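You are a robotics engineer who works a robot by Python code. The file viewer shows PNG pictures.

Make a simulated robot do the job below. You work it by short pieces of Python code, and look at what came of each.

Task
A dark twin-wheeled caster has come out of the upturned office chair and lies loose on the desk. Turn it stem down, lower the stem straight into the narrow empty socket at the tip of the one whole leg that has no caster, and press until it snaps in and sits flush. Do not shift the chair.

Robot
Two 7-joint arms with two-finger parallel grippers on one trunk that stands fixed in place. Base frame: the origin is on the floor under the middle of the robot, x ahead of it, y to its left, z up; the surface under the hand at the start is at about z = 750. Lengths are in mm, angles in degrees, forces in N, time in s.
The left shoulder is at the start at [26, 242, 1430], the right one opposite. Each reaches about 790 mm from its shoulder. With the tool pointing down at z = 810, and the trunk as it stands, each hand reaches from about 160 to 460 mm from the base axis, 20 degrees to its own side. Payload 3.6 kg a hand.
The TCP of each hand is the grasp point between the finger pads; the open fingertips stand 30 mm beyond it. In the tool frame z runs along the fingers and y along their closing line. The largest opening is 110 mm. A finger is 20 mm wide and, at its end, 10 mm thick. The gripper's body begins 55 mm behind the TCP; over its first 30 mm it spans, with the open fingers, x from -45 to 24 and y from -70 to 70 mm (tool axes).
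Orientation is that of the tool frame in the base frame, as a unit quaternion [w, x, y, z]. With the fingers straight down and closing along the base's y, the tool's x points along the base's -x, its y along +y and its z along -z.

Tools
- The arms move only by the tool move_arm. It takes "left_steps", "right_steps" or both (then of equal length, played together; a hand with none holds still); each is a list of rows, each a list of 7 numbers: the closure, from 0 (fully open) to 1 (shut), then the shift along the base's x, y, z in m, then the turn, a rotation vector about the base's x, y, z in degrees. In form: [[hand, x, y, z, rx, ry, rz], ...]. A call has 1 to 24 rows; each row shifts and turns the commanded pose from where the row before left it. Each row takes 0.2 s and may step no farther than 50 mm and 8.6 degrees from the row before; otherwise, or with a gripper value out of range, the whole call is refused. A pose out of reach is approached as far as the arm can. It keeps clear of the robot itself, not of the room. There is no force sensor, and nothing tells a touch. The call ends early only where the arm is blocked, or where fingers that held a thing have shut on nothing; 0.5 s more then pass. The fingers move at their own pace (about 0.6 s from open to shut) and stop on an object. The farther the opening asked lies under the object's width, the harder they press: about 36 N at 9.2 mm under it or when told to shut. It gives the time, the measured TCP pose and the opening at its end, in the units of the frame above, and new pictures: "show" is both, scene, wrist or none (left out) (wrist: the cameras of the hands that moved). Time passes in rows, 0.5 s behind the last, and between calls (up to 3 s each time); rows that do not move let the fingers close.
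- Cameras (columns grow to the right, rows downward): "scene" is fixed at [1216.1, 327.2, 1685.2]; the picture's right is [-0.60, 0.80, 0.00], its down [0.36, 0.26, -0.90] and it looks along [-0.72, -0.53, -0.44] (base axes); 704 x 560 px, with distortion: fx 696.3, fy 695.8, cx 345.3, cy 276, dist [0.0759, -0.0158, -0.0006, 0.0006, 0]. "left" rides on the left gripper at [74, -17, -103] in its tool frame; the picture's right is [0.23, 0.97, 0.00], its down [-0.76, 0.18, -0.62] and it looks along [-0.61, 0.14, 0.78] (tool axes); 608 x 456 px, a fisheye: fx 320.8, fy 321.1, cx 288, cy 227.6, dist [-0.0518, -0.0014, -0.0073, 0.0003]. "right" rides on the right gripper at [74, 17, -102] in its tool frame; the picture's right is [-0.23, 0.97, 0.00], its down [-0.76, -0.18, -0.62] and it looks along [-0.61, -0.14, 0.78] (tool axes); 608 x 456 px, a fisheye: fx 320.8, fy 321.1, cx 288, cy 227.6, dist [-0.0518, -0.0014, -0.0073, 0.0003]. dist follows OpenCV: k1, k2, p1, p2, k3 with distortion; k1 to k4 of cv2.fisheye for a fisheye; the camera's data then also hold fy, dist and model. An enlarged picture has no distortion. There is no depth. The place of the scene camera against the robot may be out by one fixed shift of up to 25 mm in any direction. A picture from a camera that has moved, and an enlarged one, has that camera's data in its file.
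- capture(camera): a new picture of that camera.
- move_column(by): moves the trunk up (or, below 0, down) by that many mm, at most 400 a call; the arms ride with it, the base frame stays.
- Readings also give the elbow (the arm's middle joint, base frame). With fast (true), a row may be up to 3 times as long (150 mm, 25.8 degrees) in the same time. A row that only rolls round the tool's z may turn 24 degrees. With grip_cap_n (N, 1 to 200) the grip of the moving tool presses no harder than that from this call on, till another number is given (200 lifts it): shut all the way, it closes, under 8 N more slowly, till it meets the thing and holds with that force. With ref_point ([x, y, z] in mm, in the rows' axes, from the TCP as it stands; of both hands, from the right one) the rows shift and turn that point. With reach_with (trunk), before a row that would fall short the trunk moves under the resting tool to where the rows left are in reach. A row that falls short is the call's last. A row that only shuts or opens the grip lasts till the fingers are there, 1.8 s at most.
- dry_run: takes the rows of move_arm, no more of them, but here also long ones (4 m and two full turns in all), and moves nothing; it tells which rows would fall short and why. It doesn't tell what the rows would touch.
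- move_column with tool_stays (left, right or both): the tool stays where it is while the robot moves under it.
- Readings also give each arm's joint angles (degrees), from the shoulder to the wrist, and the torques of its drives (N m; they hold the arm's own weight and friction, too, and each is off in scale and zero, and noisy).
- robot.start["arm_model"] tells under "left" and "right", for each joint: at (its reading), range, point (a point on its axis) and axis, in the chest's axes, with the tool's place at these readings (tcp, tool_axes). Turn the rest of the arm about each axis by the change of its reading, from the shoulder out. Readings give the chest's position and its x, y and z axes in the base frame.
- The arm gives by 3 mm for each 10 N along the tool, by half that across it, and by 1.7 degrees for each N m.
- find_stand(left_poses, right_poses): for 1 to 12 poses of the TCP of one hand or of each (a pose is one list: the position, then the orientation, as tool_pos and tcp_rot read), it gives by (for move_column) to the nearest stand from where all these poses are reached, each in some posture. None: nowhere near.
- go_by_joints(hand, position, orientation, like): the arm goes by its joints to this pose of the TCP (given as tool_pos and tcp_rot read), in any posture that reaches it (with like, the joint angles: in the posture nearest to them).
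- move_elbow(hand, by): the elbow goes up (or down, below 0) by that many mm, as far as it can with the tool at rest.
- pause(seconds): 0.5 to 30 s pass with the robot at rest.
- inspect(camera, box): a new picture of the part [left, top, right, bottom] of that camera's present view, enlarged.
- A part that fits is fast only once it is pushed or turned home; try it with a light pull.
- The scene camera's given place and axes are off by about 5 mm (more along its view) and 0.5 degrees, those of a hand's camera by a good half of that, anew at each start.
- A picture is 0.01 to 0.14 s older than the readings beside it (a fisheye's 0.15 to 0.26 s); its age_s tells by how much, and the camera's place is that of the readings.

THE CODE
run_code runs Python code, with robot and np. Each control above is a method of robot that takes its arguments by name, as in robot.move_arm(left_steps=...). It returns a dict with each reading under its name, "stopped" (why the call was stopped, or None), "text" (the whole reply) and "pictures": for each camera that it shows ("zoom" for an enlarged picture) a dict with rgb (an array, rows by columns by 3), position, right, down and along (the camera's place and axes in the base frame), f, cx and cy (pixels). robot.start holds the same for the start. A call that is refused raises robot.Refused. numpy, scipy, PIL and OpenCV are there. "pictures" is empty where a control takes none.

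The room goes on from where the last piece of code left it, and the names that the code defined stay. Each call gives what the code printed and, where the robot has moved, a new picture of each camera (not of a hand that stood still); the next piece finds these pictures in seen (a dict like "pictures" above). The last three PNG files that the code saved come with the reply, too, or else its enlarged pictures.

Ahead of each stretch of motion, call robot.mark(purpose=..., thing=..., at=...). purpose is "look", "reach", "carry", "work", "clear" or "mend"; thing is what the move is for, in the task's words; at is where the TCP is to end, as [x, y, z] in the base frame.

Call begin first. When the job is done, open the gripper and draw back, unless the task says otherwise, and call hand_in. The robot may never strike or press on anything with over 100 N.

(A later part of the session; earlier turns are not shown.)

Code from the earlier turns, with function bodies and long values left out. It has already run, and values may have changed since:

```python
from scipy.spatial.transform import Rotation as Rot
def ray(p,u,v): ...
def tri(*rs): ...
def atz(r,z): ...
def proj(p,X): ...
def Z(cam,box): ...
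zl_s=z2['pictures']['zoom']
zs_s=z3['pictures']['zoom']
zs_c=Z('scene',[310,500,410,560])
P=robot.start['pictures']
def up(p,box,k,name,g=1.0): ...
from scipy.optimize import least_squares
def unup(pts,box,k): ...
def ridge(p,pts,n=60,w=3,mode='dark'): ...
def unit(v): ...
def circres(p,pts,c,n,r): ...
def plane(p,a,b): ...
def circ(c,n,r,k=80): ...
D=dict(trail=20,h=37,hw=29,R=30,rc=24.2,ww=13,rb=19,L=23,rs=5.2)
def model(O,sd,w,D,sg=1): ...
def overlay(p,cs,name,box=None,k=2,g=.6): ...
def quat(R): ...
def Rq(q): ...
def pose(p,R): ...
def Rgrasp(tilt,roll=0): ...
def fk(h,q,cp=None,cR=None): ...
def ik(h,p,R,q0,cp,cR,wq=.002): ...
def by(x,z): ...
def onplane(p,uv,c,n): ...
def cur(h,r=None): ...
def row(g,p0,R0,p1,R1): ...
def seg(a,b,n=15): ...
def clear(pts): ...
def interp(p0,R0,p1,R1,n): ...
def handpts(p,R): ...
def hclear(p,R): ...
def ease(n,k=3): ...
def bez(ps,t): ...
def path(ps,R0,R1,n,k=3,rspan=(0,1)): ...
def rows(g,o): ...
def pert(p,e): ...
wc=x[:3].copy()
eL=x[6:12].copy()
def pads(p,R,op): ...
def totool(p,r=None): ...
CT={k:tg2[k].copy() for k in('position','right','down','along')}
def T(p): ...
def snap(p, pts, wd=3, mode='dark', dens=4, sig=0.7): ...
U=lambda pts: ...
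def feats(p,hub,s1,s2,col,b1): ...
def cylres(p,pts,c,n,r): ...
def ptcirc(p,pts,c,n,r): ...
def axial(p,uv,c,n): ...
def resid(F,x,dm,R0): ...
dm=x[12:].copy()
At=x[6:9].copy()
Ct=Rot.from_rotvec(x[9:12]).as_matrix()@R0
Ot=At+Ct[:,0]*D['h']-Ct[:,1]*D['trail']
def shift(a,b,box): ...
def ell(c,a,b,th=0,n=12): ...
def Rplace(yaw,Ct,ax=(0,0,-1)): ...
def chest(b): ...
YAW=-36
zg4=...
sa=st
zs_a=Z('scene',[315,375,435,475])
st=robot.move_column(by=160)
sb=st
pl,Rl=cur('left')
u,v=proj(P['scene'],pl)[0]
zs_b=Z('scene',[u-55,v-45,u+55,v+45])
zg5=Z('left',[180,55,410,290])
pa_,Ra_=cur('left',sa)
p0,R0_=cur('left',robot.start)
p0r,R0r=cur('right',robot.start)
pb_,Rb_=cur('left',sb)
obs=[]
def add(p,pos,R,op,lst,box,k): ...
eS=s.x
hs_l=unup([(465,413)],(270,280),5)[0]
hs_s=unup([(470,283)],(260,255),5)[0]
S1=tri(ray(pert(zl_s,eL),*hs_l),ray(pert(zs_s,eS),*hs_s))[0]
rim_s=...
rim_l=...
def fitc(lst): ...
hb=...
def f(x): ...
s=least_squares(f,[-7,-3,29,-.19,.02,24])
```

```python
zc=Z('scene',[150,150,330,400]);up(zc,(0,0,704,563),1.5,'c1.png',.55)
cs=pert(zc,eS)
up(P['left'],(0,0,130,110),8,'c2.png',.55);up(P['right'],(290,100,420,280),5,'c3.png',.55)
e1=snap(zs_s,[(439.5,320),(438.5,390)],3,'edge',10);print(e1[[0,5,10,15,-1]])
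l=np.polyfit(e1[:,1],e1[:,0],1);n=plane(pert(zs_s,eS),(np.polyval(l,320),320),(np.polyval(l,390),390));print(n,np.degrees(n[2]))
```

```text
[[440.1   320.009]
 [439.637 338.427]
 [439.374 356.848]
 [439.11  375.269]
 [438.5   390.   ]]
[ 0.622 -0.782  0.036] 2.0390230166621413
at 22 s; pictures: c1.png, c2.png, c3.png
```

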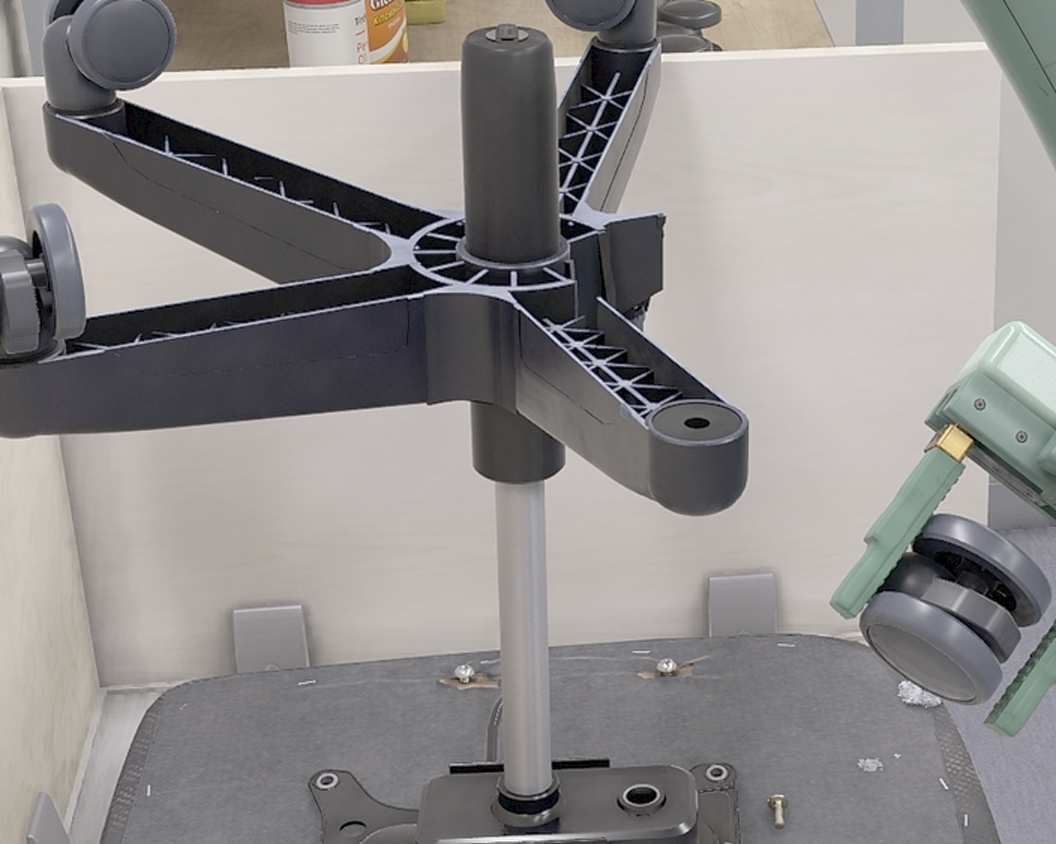

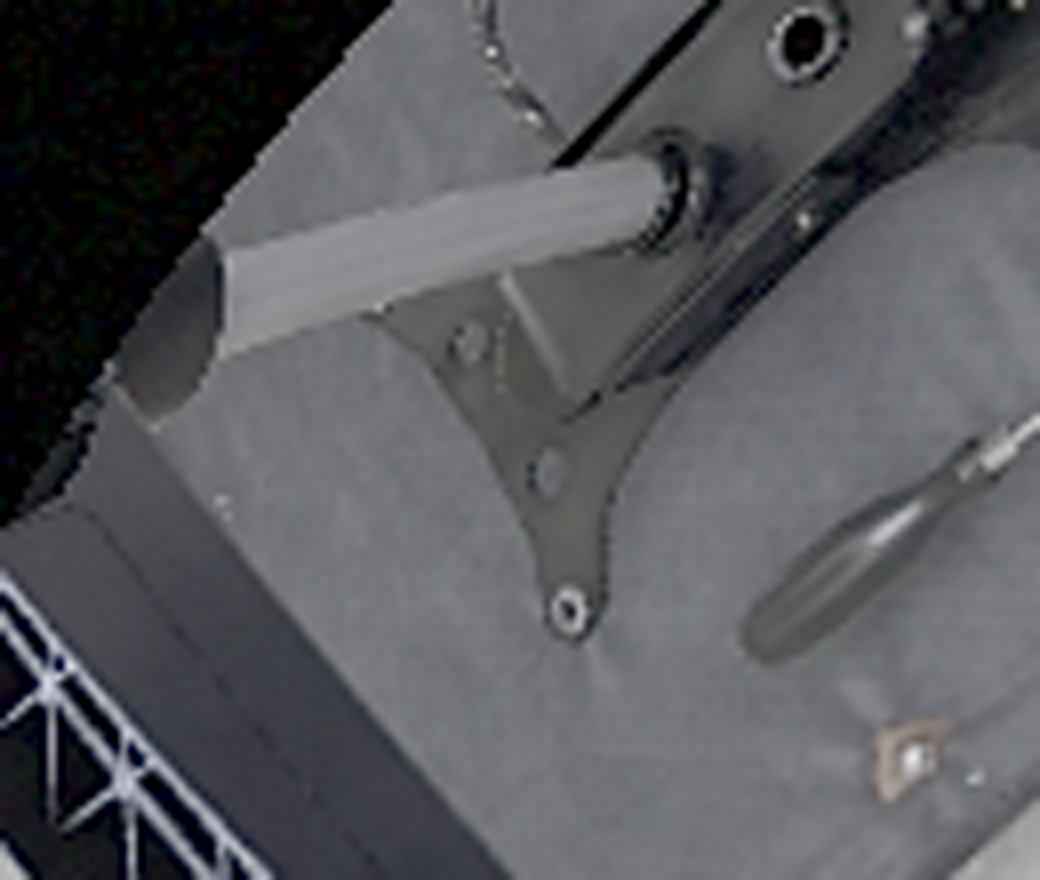

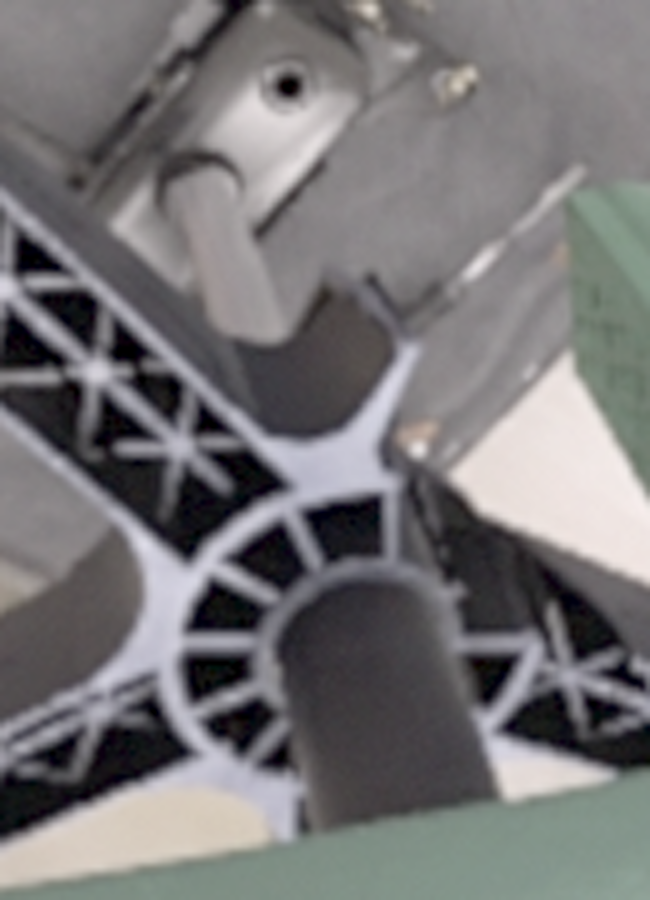

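```python
ns=plane(cs,*U([(508,70),(528.5,785)]))
nl=plane(pert(P['left'],eL),*unup([(240,301),(640,198)],(0,0),8))
nr=plane(P['right'],*unup([(202,200),(401,790)],(290,100),5))
print(ns,nl,nr)
ax=np.linalg.svd(np.stack([ns*2,nl*.5,nr]))[2][-1];ax*=np.sign(ax[2]);print(ax,np.degrees(ax[:2]),[np.degrees(n@ax) for n in(ns,nl,nr)])
print('panel edge',np.degrees(plane(cs,*U([(1001,70),(989,500)]))[2]))
```

```text
[ 0.703 -0.71   0.034] [0.999 0.049 0.02 ] [ 0.154 -0.988  0.026]
[-0.025  0.023  0.999] [-1.41   1.334] [np.float64(0.019365270927268342), np.float64(-0.18232135028005336), np.float64(-0.05796330462834672)]
panel edge -0.17754486016201176
at 22 s; pictures: none, as the robot has not moved
```

```python
ax=unit([-.024,.023,1])
F3=feats(T(zg5),[(158,795),(150,710),(185,627),(270,560),(390,534),(500,560),(585,630),(626,720),(615,805),(580,860)],[(505,233),(585,151)],[(572,311),(655,223)],[(479,222),(580,336)],[(225,332),(355,190)])
F3['stem']=np.vstack([snap(zg4,U([(505,233),(585,151)]),2,'edge'),snap(zg4,U([(572,311),(655,223)]),2,'edge')])
s=least_squares(lambda x:resid(F3,x,dm,Ct),np.r_[At,0,0,0]);print(s.x,np.degrees(s.x[3:]),np.std(s.fun))
At=s.x[:3].copy();Ct=Rot.from_rotvec(s.x[3:]).as_matrix()@Ct
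Ot=At+Ct[:,0]*D['h']-Ct[:,1]*D['trail'];Tt=Ot+Ct[:,0]*D['L'];print(Ot,Tt,Ct)
Rp=Rplace(YAW,Ct,-ax);H=S1+14*ax-Rp@Tt;print(H)
pl,Rl=cur('left')
oL=path([pl,(536,-150,1340),H+75*ax,H],Rl,Rp,13,rspan=(0,.85));rL=rows(1,oL)
for p,R in oL: print('tip',(p+R@Tt-S1).round(),'cam',(p+R@CT['position']-S1).round(),'fing',(p+R@[10,45,30]-S1).round())
d=robot.dry_run(left_steps=rL)['text'];print(d)
if 'every row' in d:
    robot.mark(purpose='carry',thing='loose caster',at=H.tolist())
    st=robot.move_arm(left_steps=rL);print(st['text'])
```

```text
[-2.571 -2.889  3.52  -0.008 -0.002 -0.006] [-0.471 -0.107 -0.354] 0.17552392168217962
[39.98   0.675 11.661] [59.903 13.593 15.15 ] [[ 0.83  -0.524  0.19 ]
 [ 0.538  0.842 -0.028]
 [ 0.145 -0.126 -0.981]]
[ 517.863 -250.888 1312.968]
rows 13 max mm 21.152208710740698 max deg 5.3825514307613735
tip [  7. 133. -69.] cam [-82. 118.  12.] fing [ 36. 186. -70.]
tip [  7. 131. -63.] cam [-84. 119.  17.] fing [ 37. 183. -63.]
tip [  7. 127. -51.] cam [-88. 119.  25.] fing [ 40. 178. -50.]
tip [  7. 119. -33.] cam [-93. 119.  36.] fing [ 43. 168. -30.]
tip [  6. 110. -16.] cam [-97. 117.  47.] fing [ 46. 157. -11.]
tip [  6. 100.  -0.] cam [-101.  114.   56.] fing [ 48. 143.   8.]
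tip [ 6. 88. 15.] cam [-104.  109.   64.] fing [ 50. 128.  26.]
tip [ 5. 74. 29.] cam [-106.  103.   71.] fing [ 51. 111.  42.]
tip [ 4. 57. 41.] cam [-107.   95.   75.] fing [51. 92. 57.]
tip [ 3. 39. 49.] cam [-107.   84.   76.] fing [51. 70. 68.]
tip [ 1. 19. 49.] cam [-107.   72.   69.] fing [51. 47. 71.]
tip [-0.  4. 35.] cam [-107.   59.   52.] fing [49. 31. 58.]
tip [-0.  1. 21.] cam [-108.   56.   39.] fing [49. 28. 44.]
tip [-0.  0. 14.] cam [-107.   55.   32.] fing [49. 27. 37.]
every row is in reach
clock: 24.8
left_tool_pos: [515.9, -251.3, 1313.4]
left_tcp_rot: [0.526, 0.068, 0.743, -0.409]
left_opening: 66.9
left_joint angles: [139.7, -9.5, -99.1, 78.5, -146.8, 45.7, -68.5]
left_joint torques: [14.05, 6.22, 4.38, -4.88, -0.66, -0.65, 0.23]
left_elbow: [321.2, 162.7, 1342.8]
right_tool_pos: [229.2, -595.2, 1682.3]
right_tcp_rot: [-0.023, -0.023, 0.719, -0.694]
right_opening: 110.3
right_joint angles: [154.4, 9.8, 20.4, 43.5, 57.2, 84.0, 54.1]
right_joint torques: [6.3, -3.25, -1.69, -0.45, 0.08, -0.88, 0.0]
right_elbow: [238.8, -302.4, 1417.0]
left joints allow a turn about the tool's z of: [170.0, -270.0]
trunk travel left (down, up): [-271.0, 492.0]
chest position: [62.3, -0.9, 1157.5]
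chest axes: [[0.9845, 0.0001, -0.1753], [0.0, 1.0, 0.0003], [0.1753, -0.0003, 0.9845]]
at 25 s; pictures: scene, left
```

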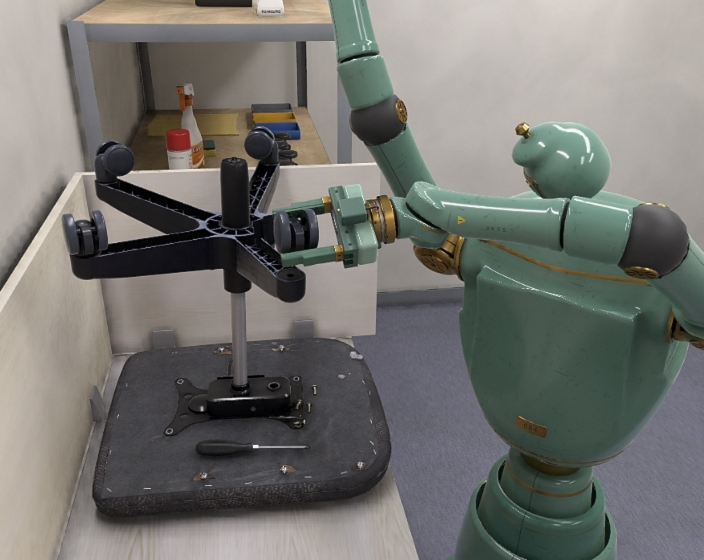

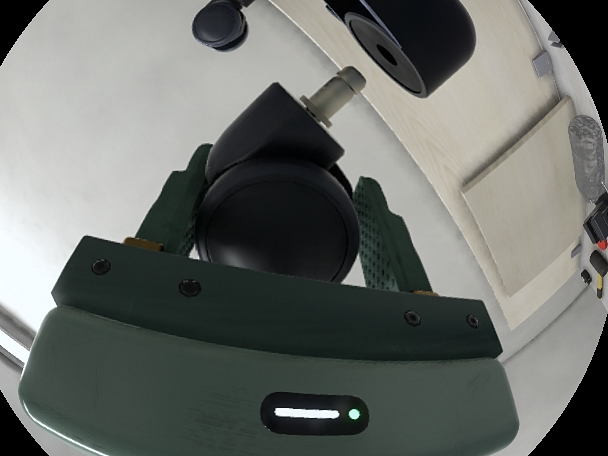

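```python
sh=st;pl,Rl=cur('left')
zh=Z('left',[295,0,445,140]);zsh=Z('scene',[240,195,360,305]);zg6=Z('left',[180,55,410,290])
up(zh,(0,0,608,608),2,'c1.png',.5);up(zsh,(120,30,560,520),2.5,'c2.png',.5)
sock=[circ(S1,ax,5.6),circ(S1+1.2*ax,ax,19.6)]
overlay(zh,[c@Rl.T+pl for c in model(Ot,Ct[:,0],Ct[:,2],D)]+sock+[np.array([S1,S1+40*ax])],'c3.png',k=1.5)
```

```text
at 25 s; pictures: c1.png, c2.png, c3.png
```

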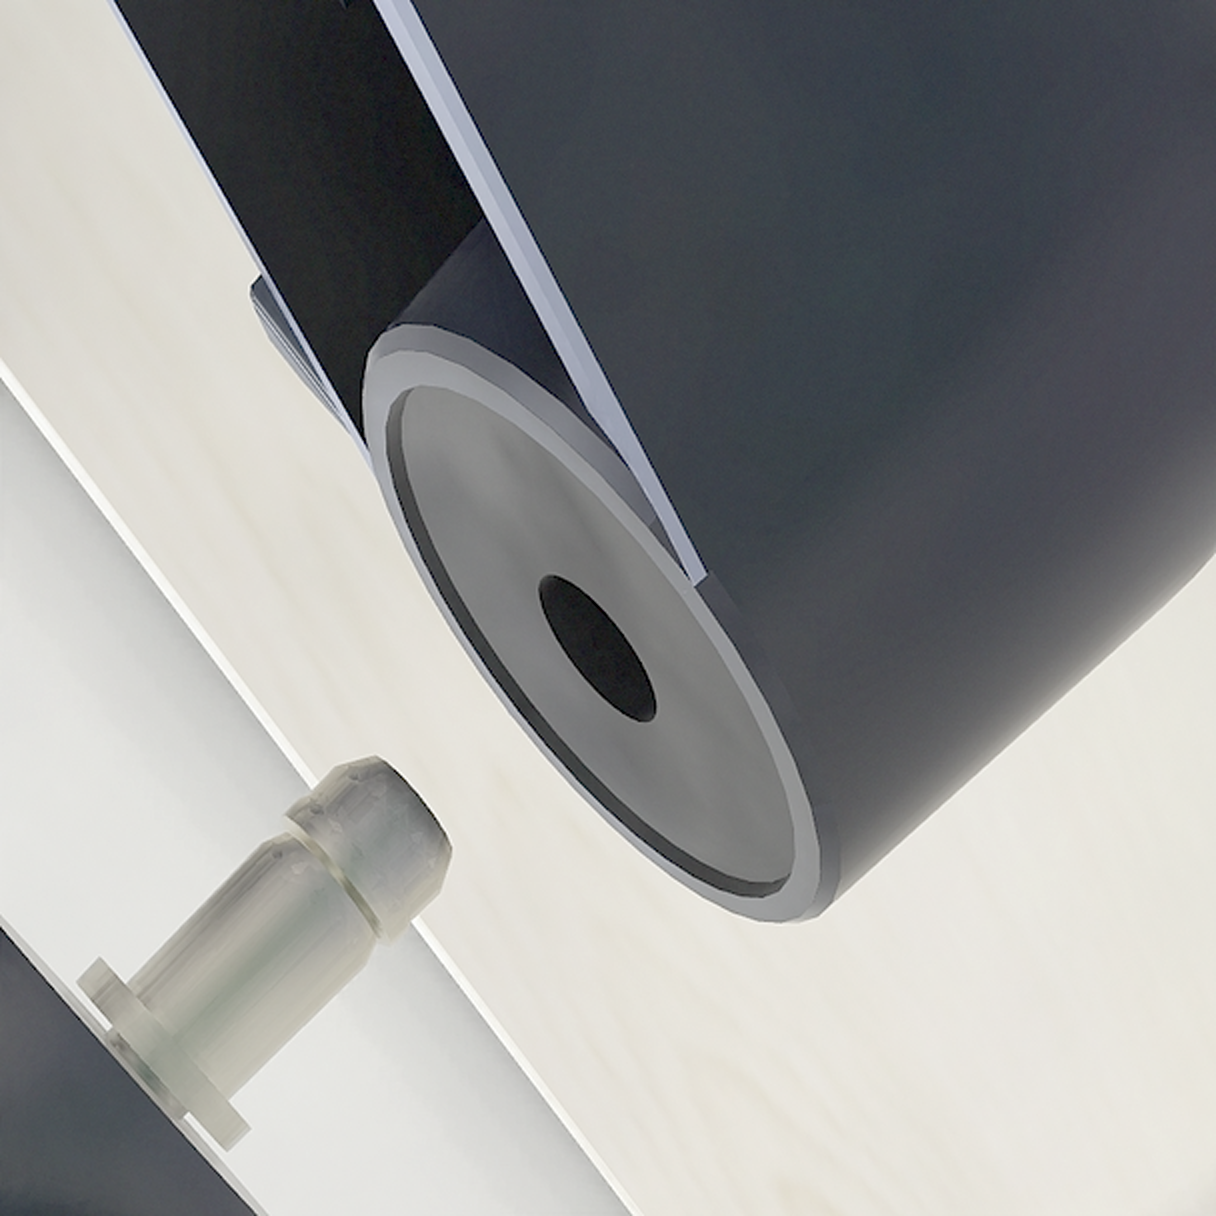

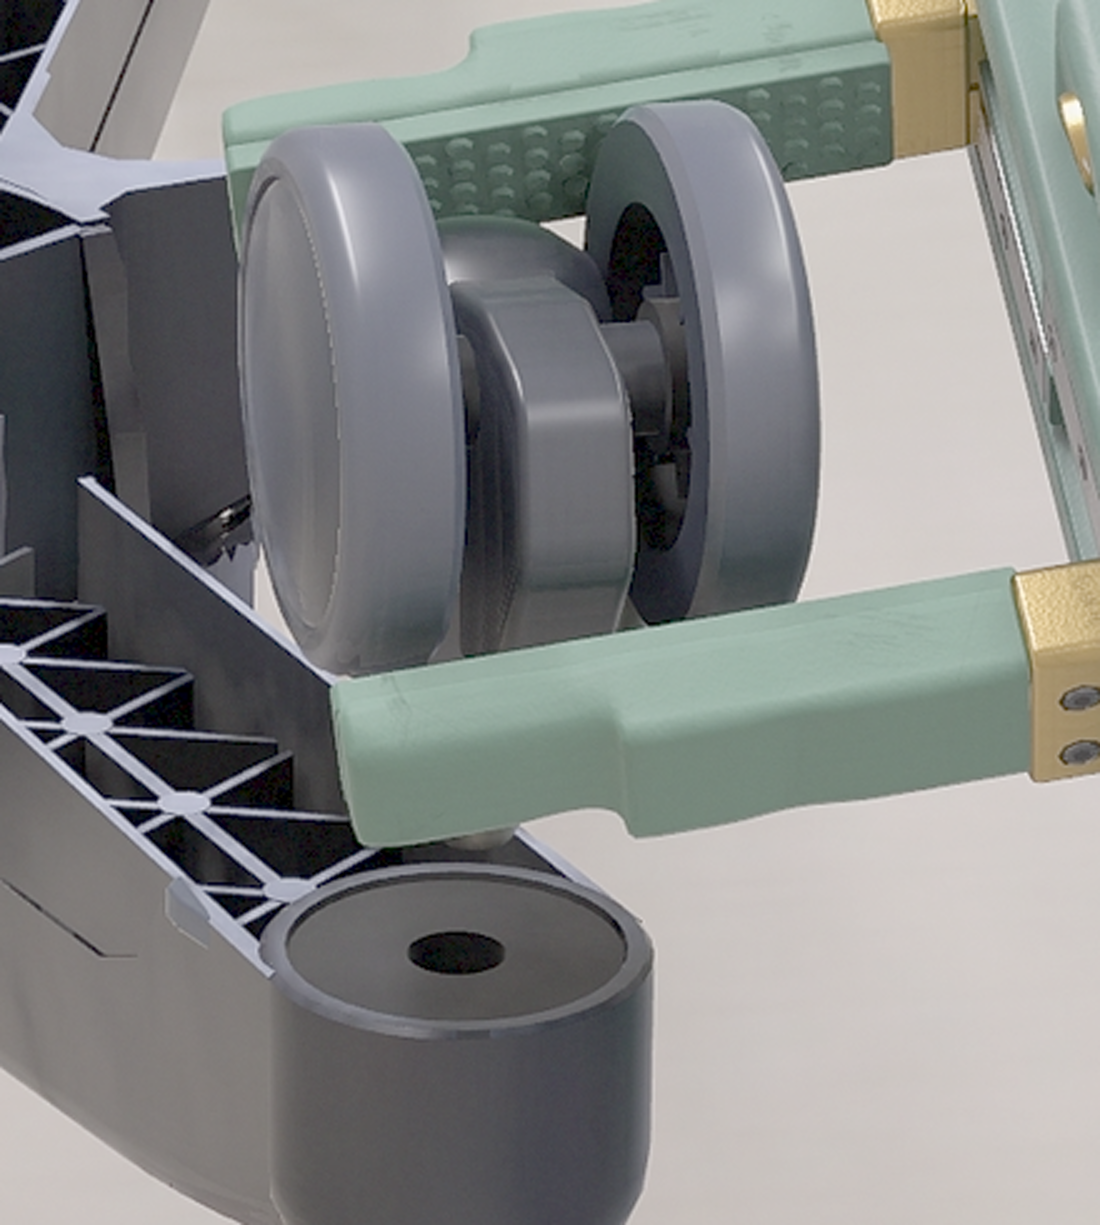

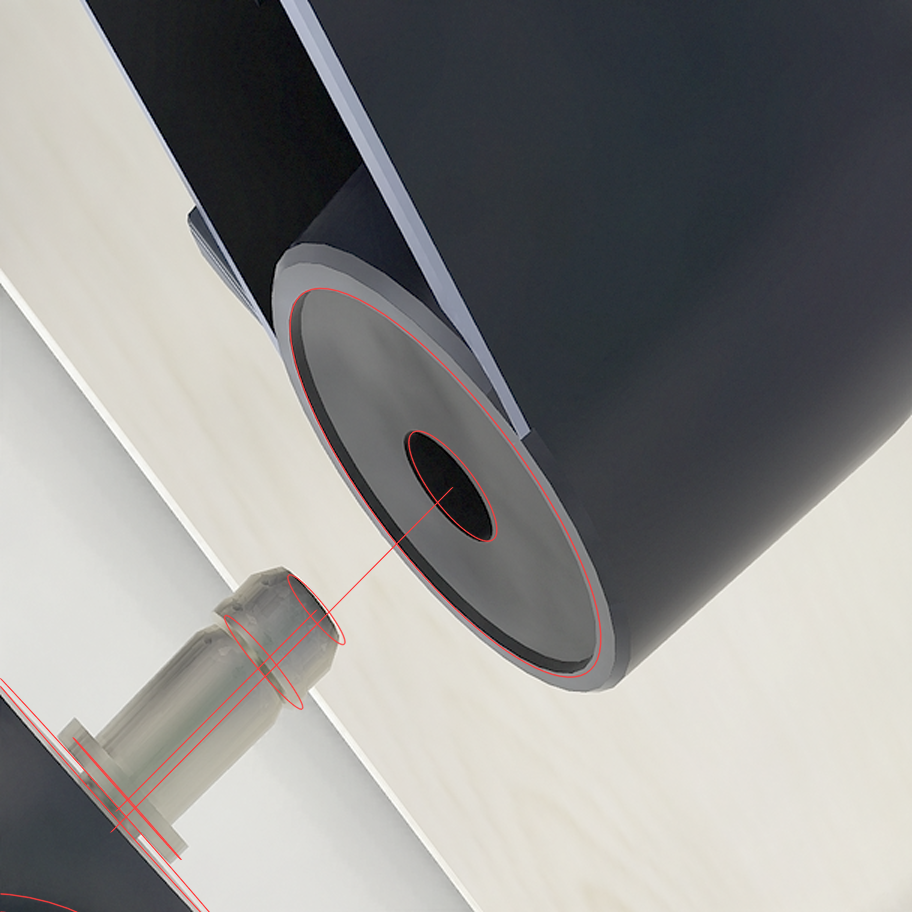

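```python
U2=lambda pts:unup(pts,(0,0),2)
cs=pert(zsh,eS);US=lambda pts:unup(pts,(120,30),2.5)
hole_e=snap(zh,U2([(539,595),(553,575),(590,592),(628,636),(655,692),(648,721),(615,711),(572,668),(546,622)]),2,'edge')
rim_e=snap(zh,U2([(386,440),(392,405),(415,386),(460,393),(530,436),(620,520),(700,620),(760,725),(793,820),(790,875),(770,896),(720,888),(640,835),(550,742),(470,635),(410,525)]),2,'edge')
def f(x):
    n=unit([x[3],x[4],1]);return np.r_[circres(zh,hole_e,x[:3],n,x[5]),circres(zh,rim_e,x[:3]+n*x[6],n,19.72)]
s=least_squares(f,[*S1,-.02,.02,5.6,1.2],loss='soft_l1',f_scale=.1);print('hand cam only',s.x,np.std(s.fun))
hc=proj(zh,s.x[:3])[0]
Sx,e=tri(ray(zh,*hc),ray(cs,*US([(456,952)])[0]));print('hole',Sx,e)
Tx,e=tri(ray(zh,*U2([(415,801)])[0]),ray(cs,*US([(478,837)])[0]));print('tip',Tx,e)
dv=Tx-Sx;print('height',dv@ax,'lateral',dv-(dv@ax)*ax)
F4=feats(T(zg6),[(158,795),(150,710),(185,627),(270,560),(390,534),(500,560),(585,630),(626,720),(615,805),(580,860)],[(505,233),(585,151)],[(572,311),(655,223)],[(479,222),(580,336)],[(225,332),(355,190)])
overlay(T(zg6),model(Ot,Ct[:,0],Ct[:,2],D),'c1.png',k=1.5,g=.45)
print({k:totool(zh)[k]-CT[k] for k in CT})
ea=snap(zh,U2([(135,974),(255,850)]),2,'edge',8);eb=snap(zh,U2([(235,1094),(355,975)]),2,'edge',8)
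def lp(p,e): 
    R_=np.array([ray(p,*q)[1] for q in e]);n=np.linalg.svd(R_)[2][-1];return n*np.sign(n[1])
nn=unit(lp(zh,ea)+lp(zh,eb));print('stem lean vs axis',np.degrees(nn@ax),nn)
up(zsh,(260,330,360,430),10,'c2.png',.5)
cs2=dict(cs);o,d=ray(cs,*US([(478,837)])[0]);X=pl+Rl@Tt;cs2['position']=cs['position']+(X-o)-((X-o)@d)*d
overlay(cs2,[c@Rl.T+pl for c in model(Ot,Ct[:,0],Ct[:,2],D)],'c3.png',(120,30,560,520),2.5)
```

```text
hand cam only [ 511.681 -273.678 1239.724   -0.021    0.022    5.734    0.972] 0.059797760226881734
hole [ 510.203 -273.257 1240.576] [0.5401173935913935, 0.5401173935913554]
tip [ 506.586 -272.748 1254.415] [0.16411343606387047, 0.16411343606360232]
height 13.929606993833348 lateral [-3.283  0.189 -0.083]
{'position': array([ 0.566, -0.831, -0.853]), 'right': array([-0.003,  0.001, -0.   ]), 'down': array([-0.001, -0.002,  0.   ]), 'along': array([-0.   , -0.002,  0.   ])}
stem lean vs axis 0.5561509685705768 [0.454 0.891 0.   ]
at 25 s; pictures: c1.png, c2.png, c3.png
```

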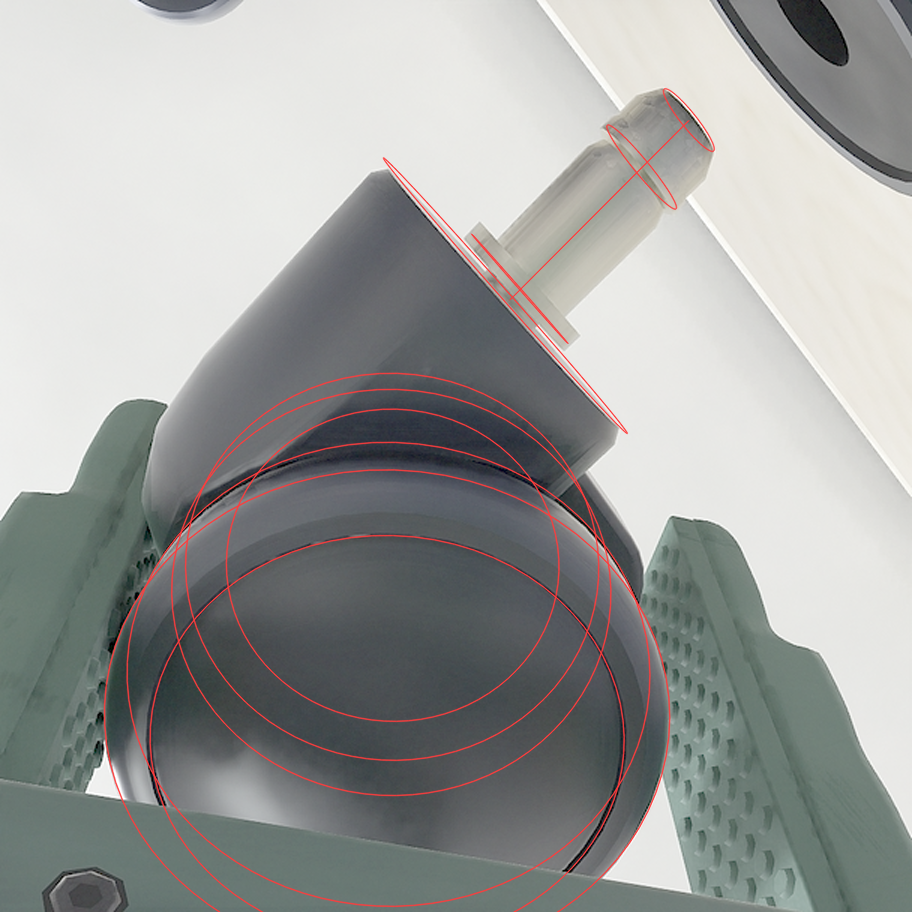

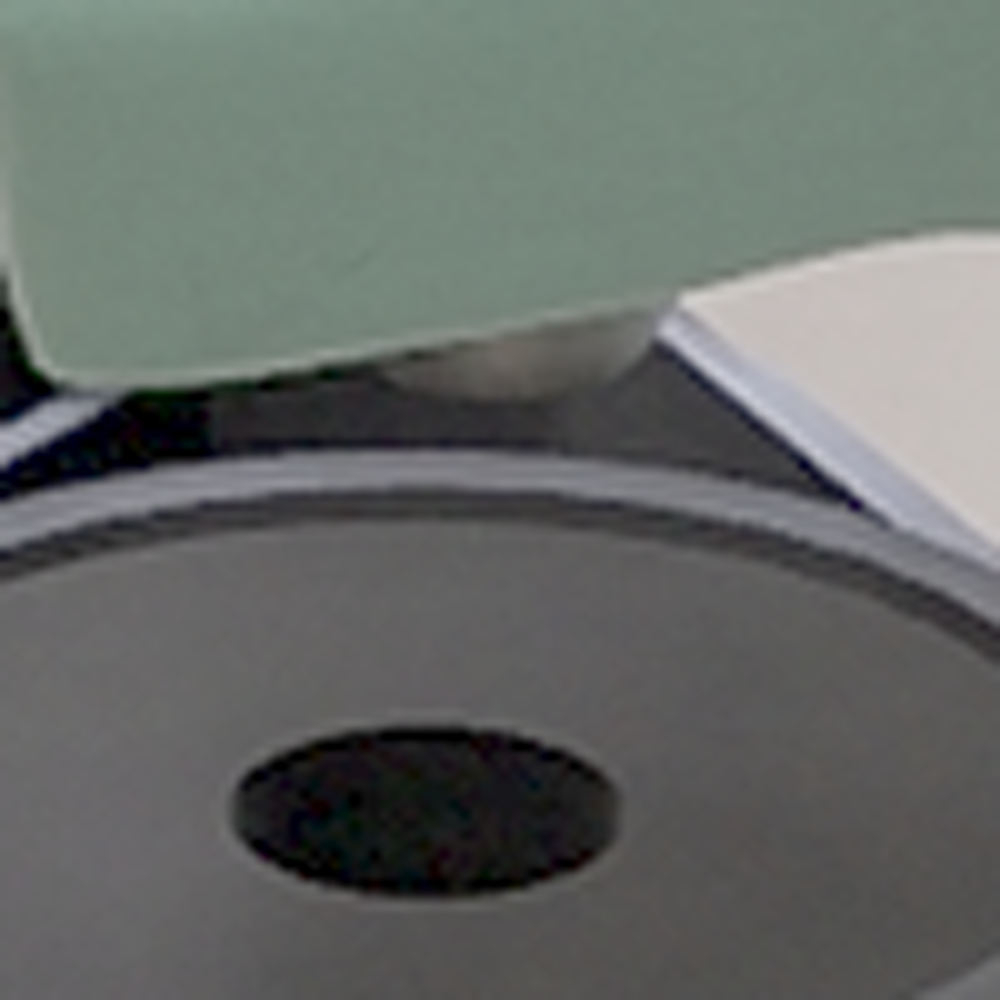

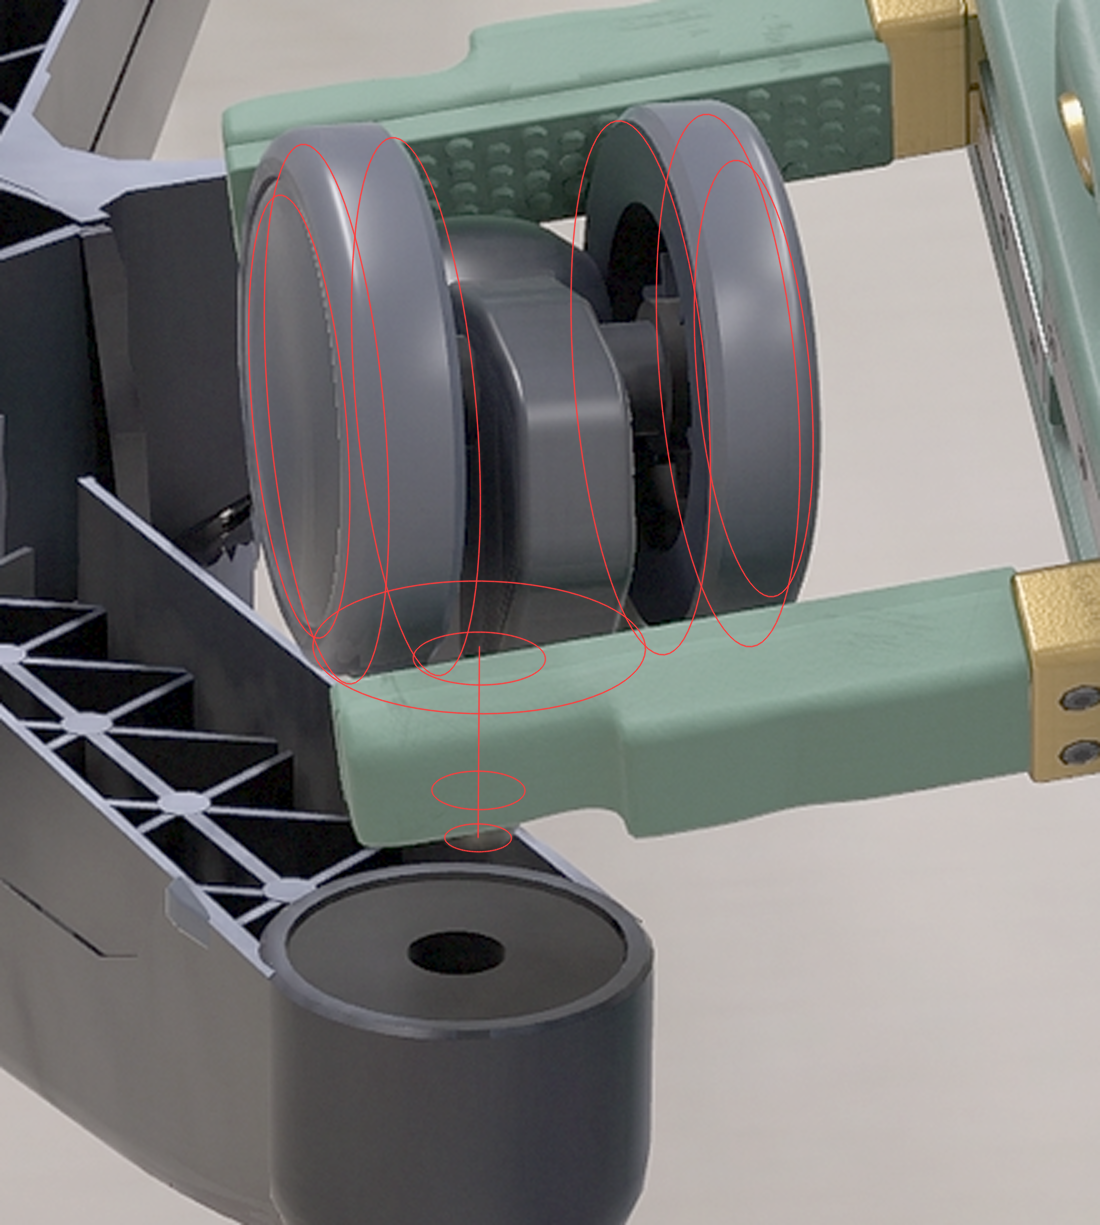

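```python
lat=-(dv-(dv@ax)*ax)
def mv(steps,g=1,**k):
    global st
    st=robot.move_arm(left_steps=[[g]+[float(v)/1000 for v in s]+[0,0,0] for s in steps],**k)
    print(st['stopped'],st['left_tool_pos'],st['left_tcp_rot'],st['left_opening'],st['left_joint torques'],st['chest position'])
robot.mark(purpose='carry',thing='caster stem into the empty socket',at=(pl+lat-11*ax).tolist())
mv([lat*.6-5*ax,lat*.4-4*ax,-2*ax])
sh2=st
zh2=Z('left',[295,0,445,140]);zsh2=Z('scene',[240,195,360,305])
up(zh2,(0,0,608,608),2,'c1.png',.5);up(zsh2,(120,30,560,520),2.5,'c2.png',.5)
print('caster shift px',shift(zsh,zsh2,(250,110,420,260)),'socket',shift(zsh,zsh2,(220,425,400,520)))
```

```text
None [519.6, -251.2, 1302.8] [0.526, 0.067, 0.743, -0.408] 66.9 [13.3, 5.7, 4.79, -5.07, -0.87, -0.73, 0.33] [62.2, -0.9, 1157.5]
caster shift px (np.float64(-7.012371493503451), np.float64(38.923258639872074), np.float32(0.990974)) socket (np.float64(-0.001771921874023974), np.float64(-0.007688105572015047), np.float32(0.9965886))
at 26 s; pictures: scene, left, c1.png, c2.png
```

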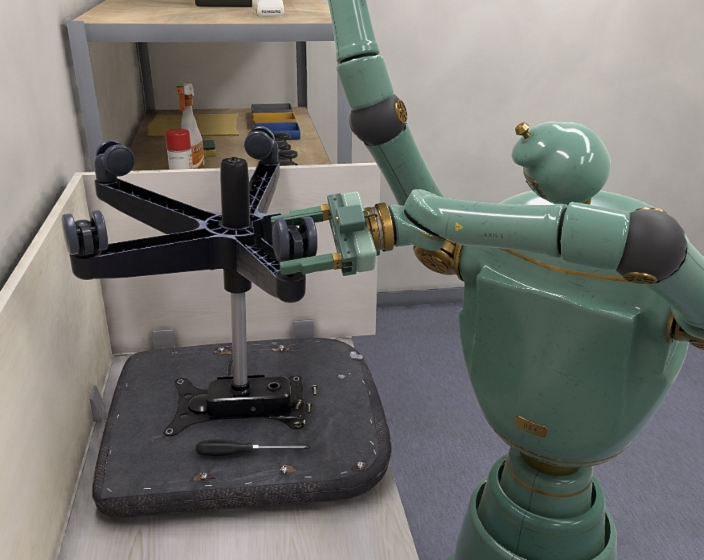

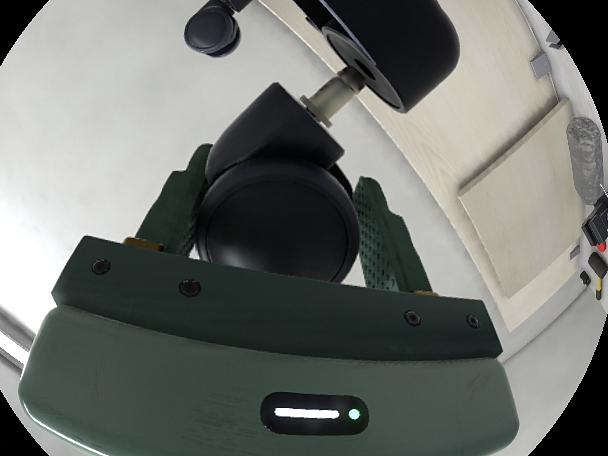

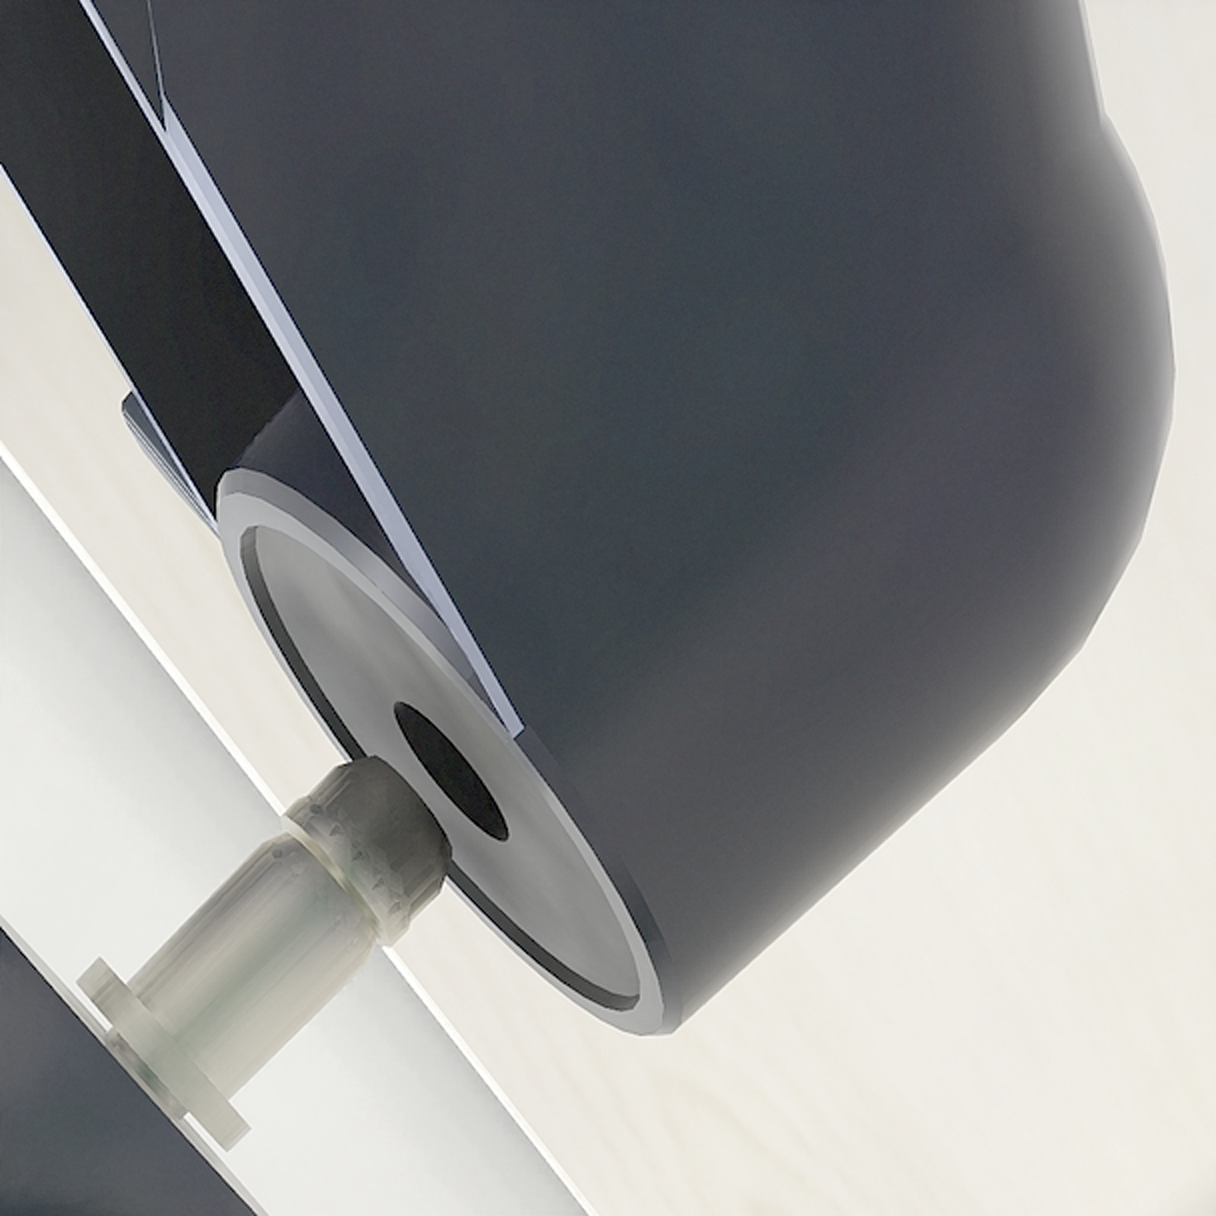

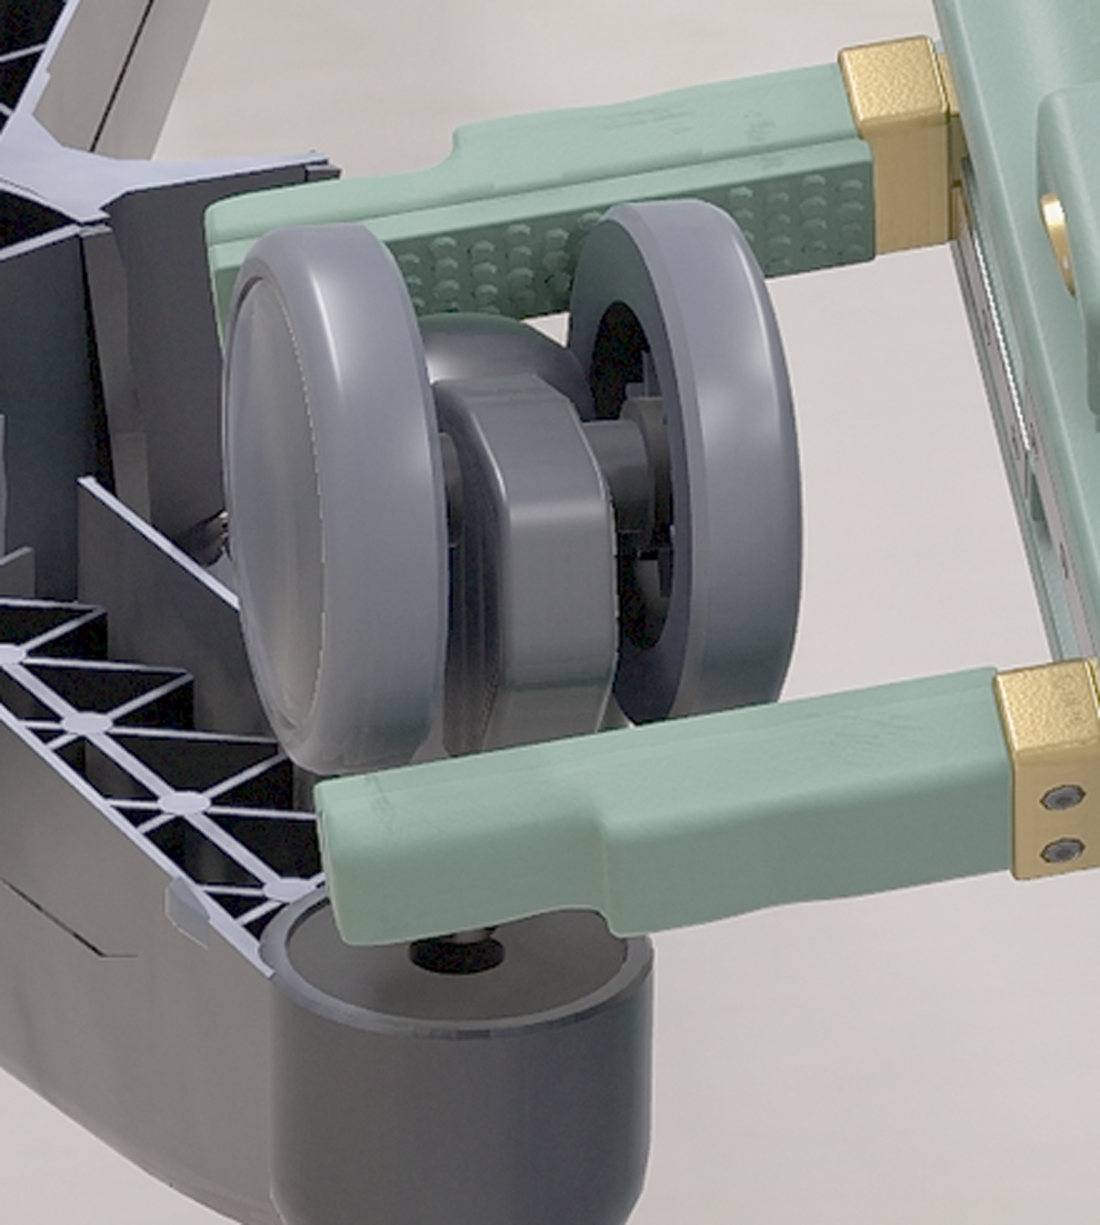

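```python
cs=pert(zsh2,eS)
Sx,e=tri(ray(zh2,*U2([(451,771)])[0]),ray(cs,*US([(456,952)])[0]));Tx,e2=tri(ray(zh2,*U2([(415,801)])[0]),ray(cs,*US([(460.5,933.5)])[0]))
dv=Tx-Sx;lat=-(dv-(dv@ax)*ax);h0=dv@ax;print(e,e2,h0,lat)
pl,Rl=cur('left');pmouth=pl-h0*ax+lat
def rep():
    global zk,zsk
    p,R=cur('left');d=p+R@Tt-(pmouth+Rl@Tt)
    print('depth',-(d@ax),'lat',d-(d@ax)*ax,'rot',Rot.from_matrix(R@Rl.T).as_rotvec(degrees=True))
    zk=Z('left',[250,20,420,190]);zsk=Z('scene',[240,195,360,305])
    print('leg shift px',shift(zsh,zsk,(130,400,215,470)),'hub',shift(zsh,zsk,(10,150,130,260)))
    q=np.array(st['left_joint angles']);cp=np.array(st['chest position']);cR=np.array(st['chest axes']).T
    pt=lambda q:(lambda a:a[0][-1]+a[1]@Ot)(fk('left',q,cp,cR))
    J=np.array([(pt(q+np.eye(7)[i]*.1)-pt(q))/np.radians(.1)/1000 for i in range(7)])
    tau=np.array(st['left_joint torques'])-(np.array(sh['left_joint torques'])+sh2['left_joint torques'])/2
    print('force on caster est',np.linalg.lstsq(J,tau,rcond=None)[0])
    up(zk,(0,0,608,608),2,'c1.png',.5)
robot.mark(purpose='work',thing='caster stem into the empty socket',at=(pmouth-21*ax).tolist())
mv([lat-1.5*ax,-3*ax,-3.5*ax,-3*ax]);cmd=11-h0
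rep()
```

```text
[0.059188830111843525, 0.059188830111639695] [0.2598476720438566, 0.2598476720439357] 2.5514830410798 [ 0.497 -0.096  0.014]
None [519.8, -249.6, 1299.0] [0.529, 0.065, 0.738, -0.413] 66.9 [7.12, -0.05, 0.11, 0.28, 0.95, -0.34, 0.16] [61.8, 1.3, 1158.4]
depth 1.000314009869646 lat [ 0.045  0.955 -0.021] rot [-0.803 -0.425 -0.029]
leg shift px (np.float64(2.9548576697707176), np.float64(1.0479178614914417), np.float32(0.9648005)) hub (np.float64(0.6653161346912384), np.float64(0.4349750280380249), np.float32(0.96202976))
force on caster est [ -1.314  -1.397 -15.567]
at 27 s; pictures: scene, left, c1.png
```

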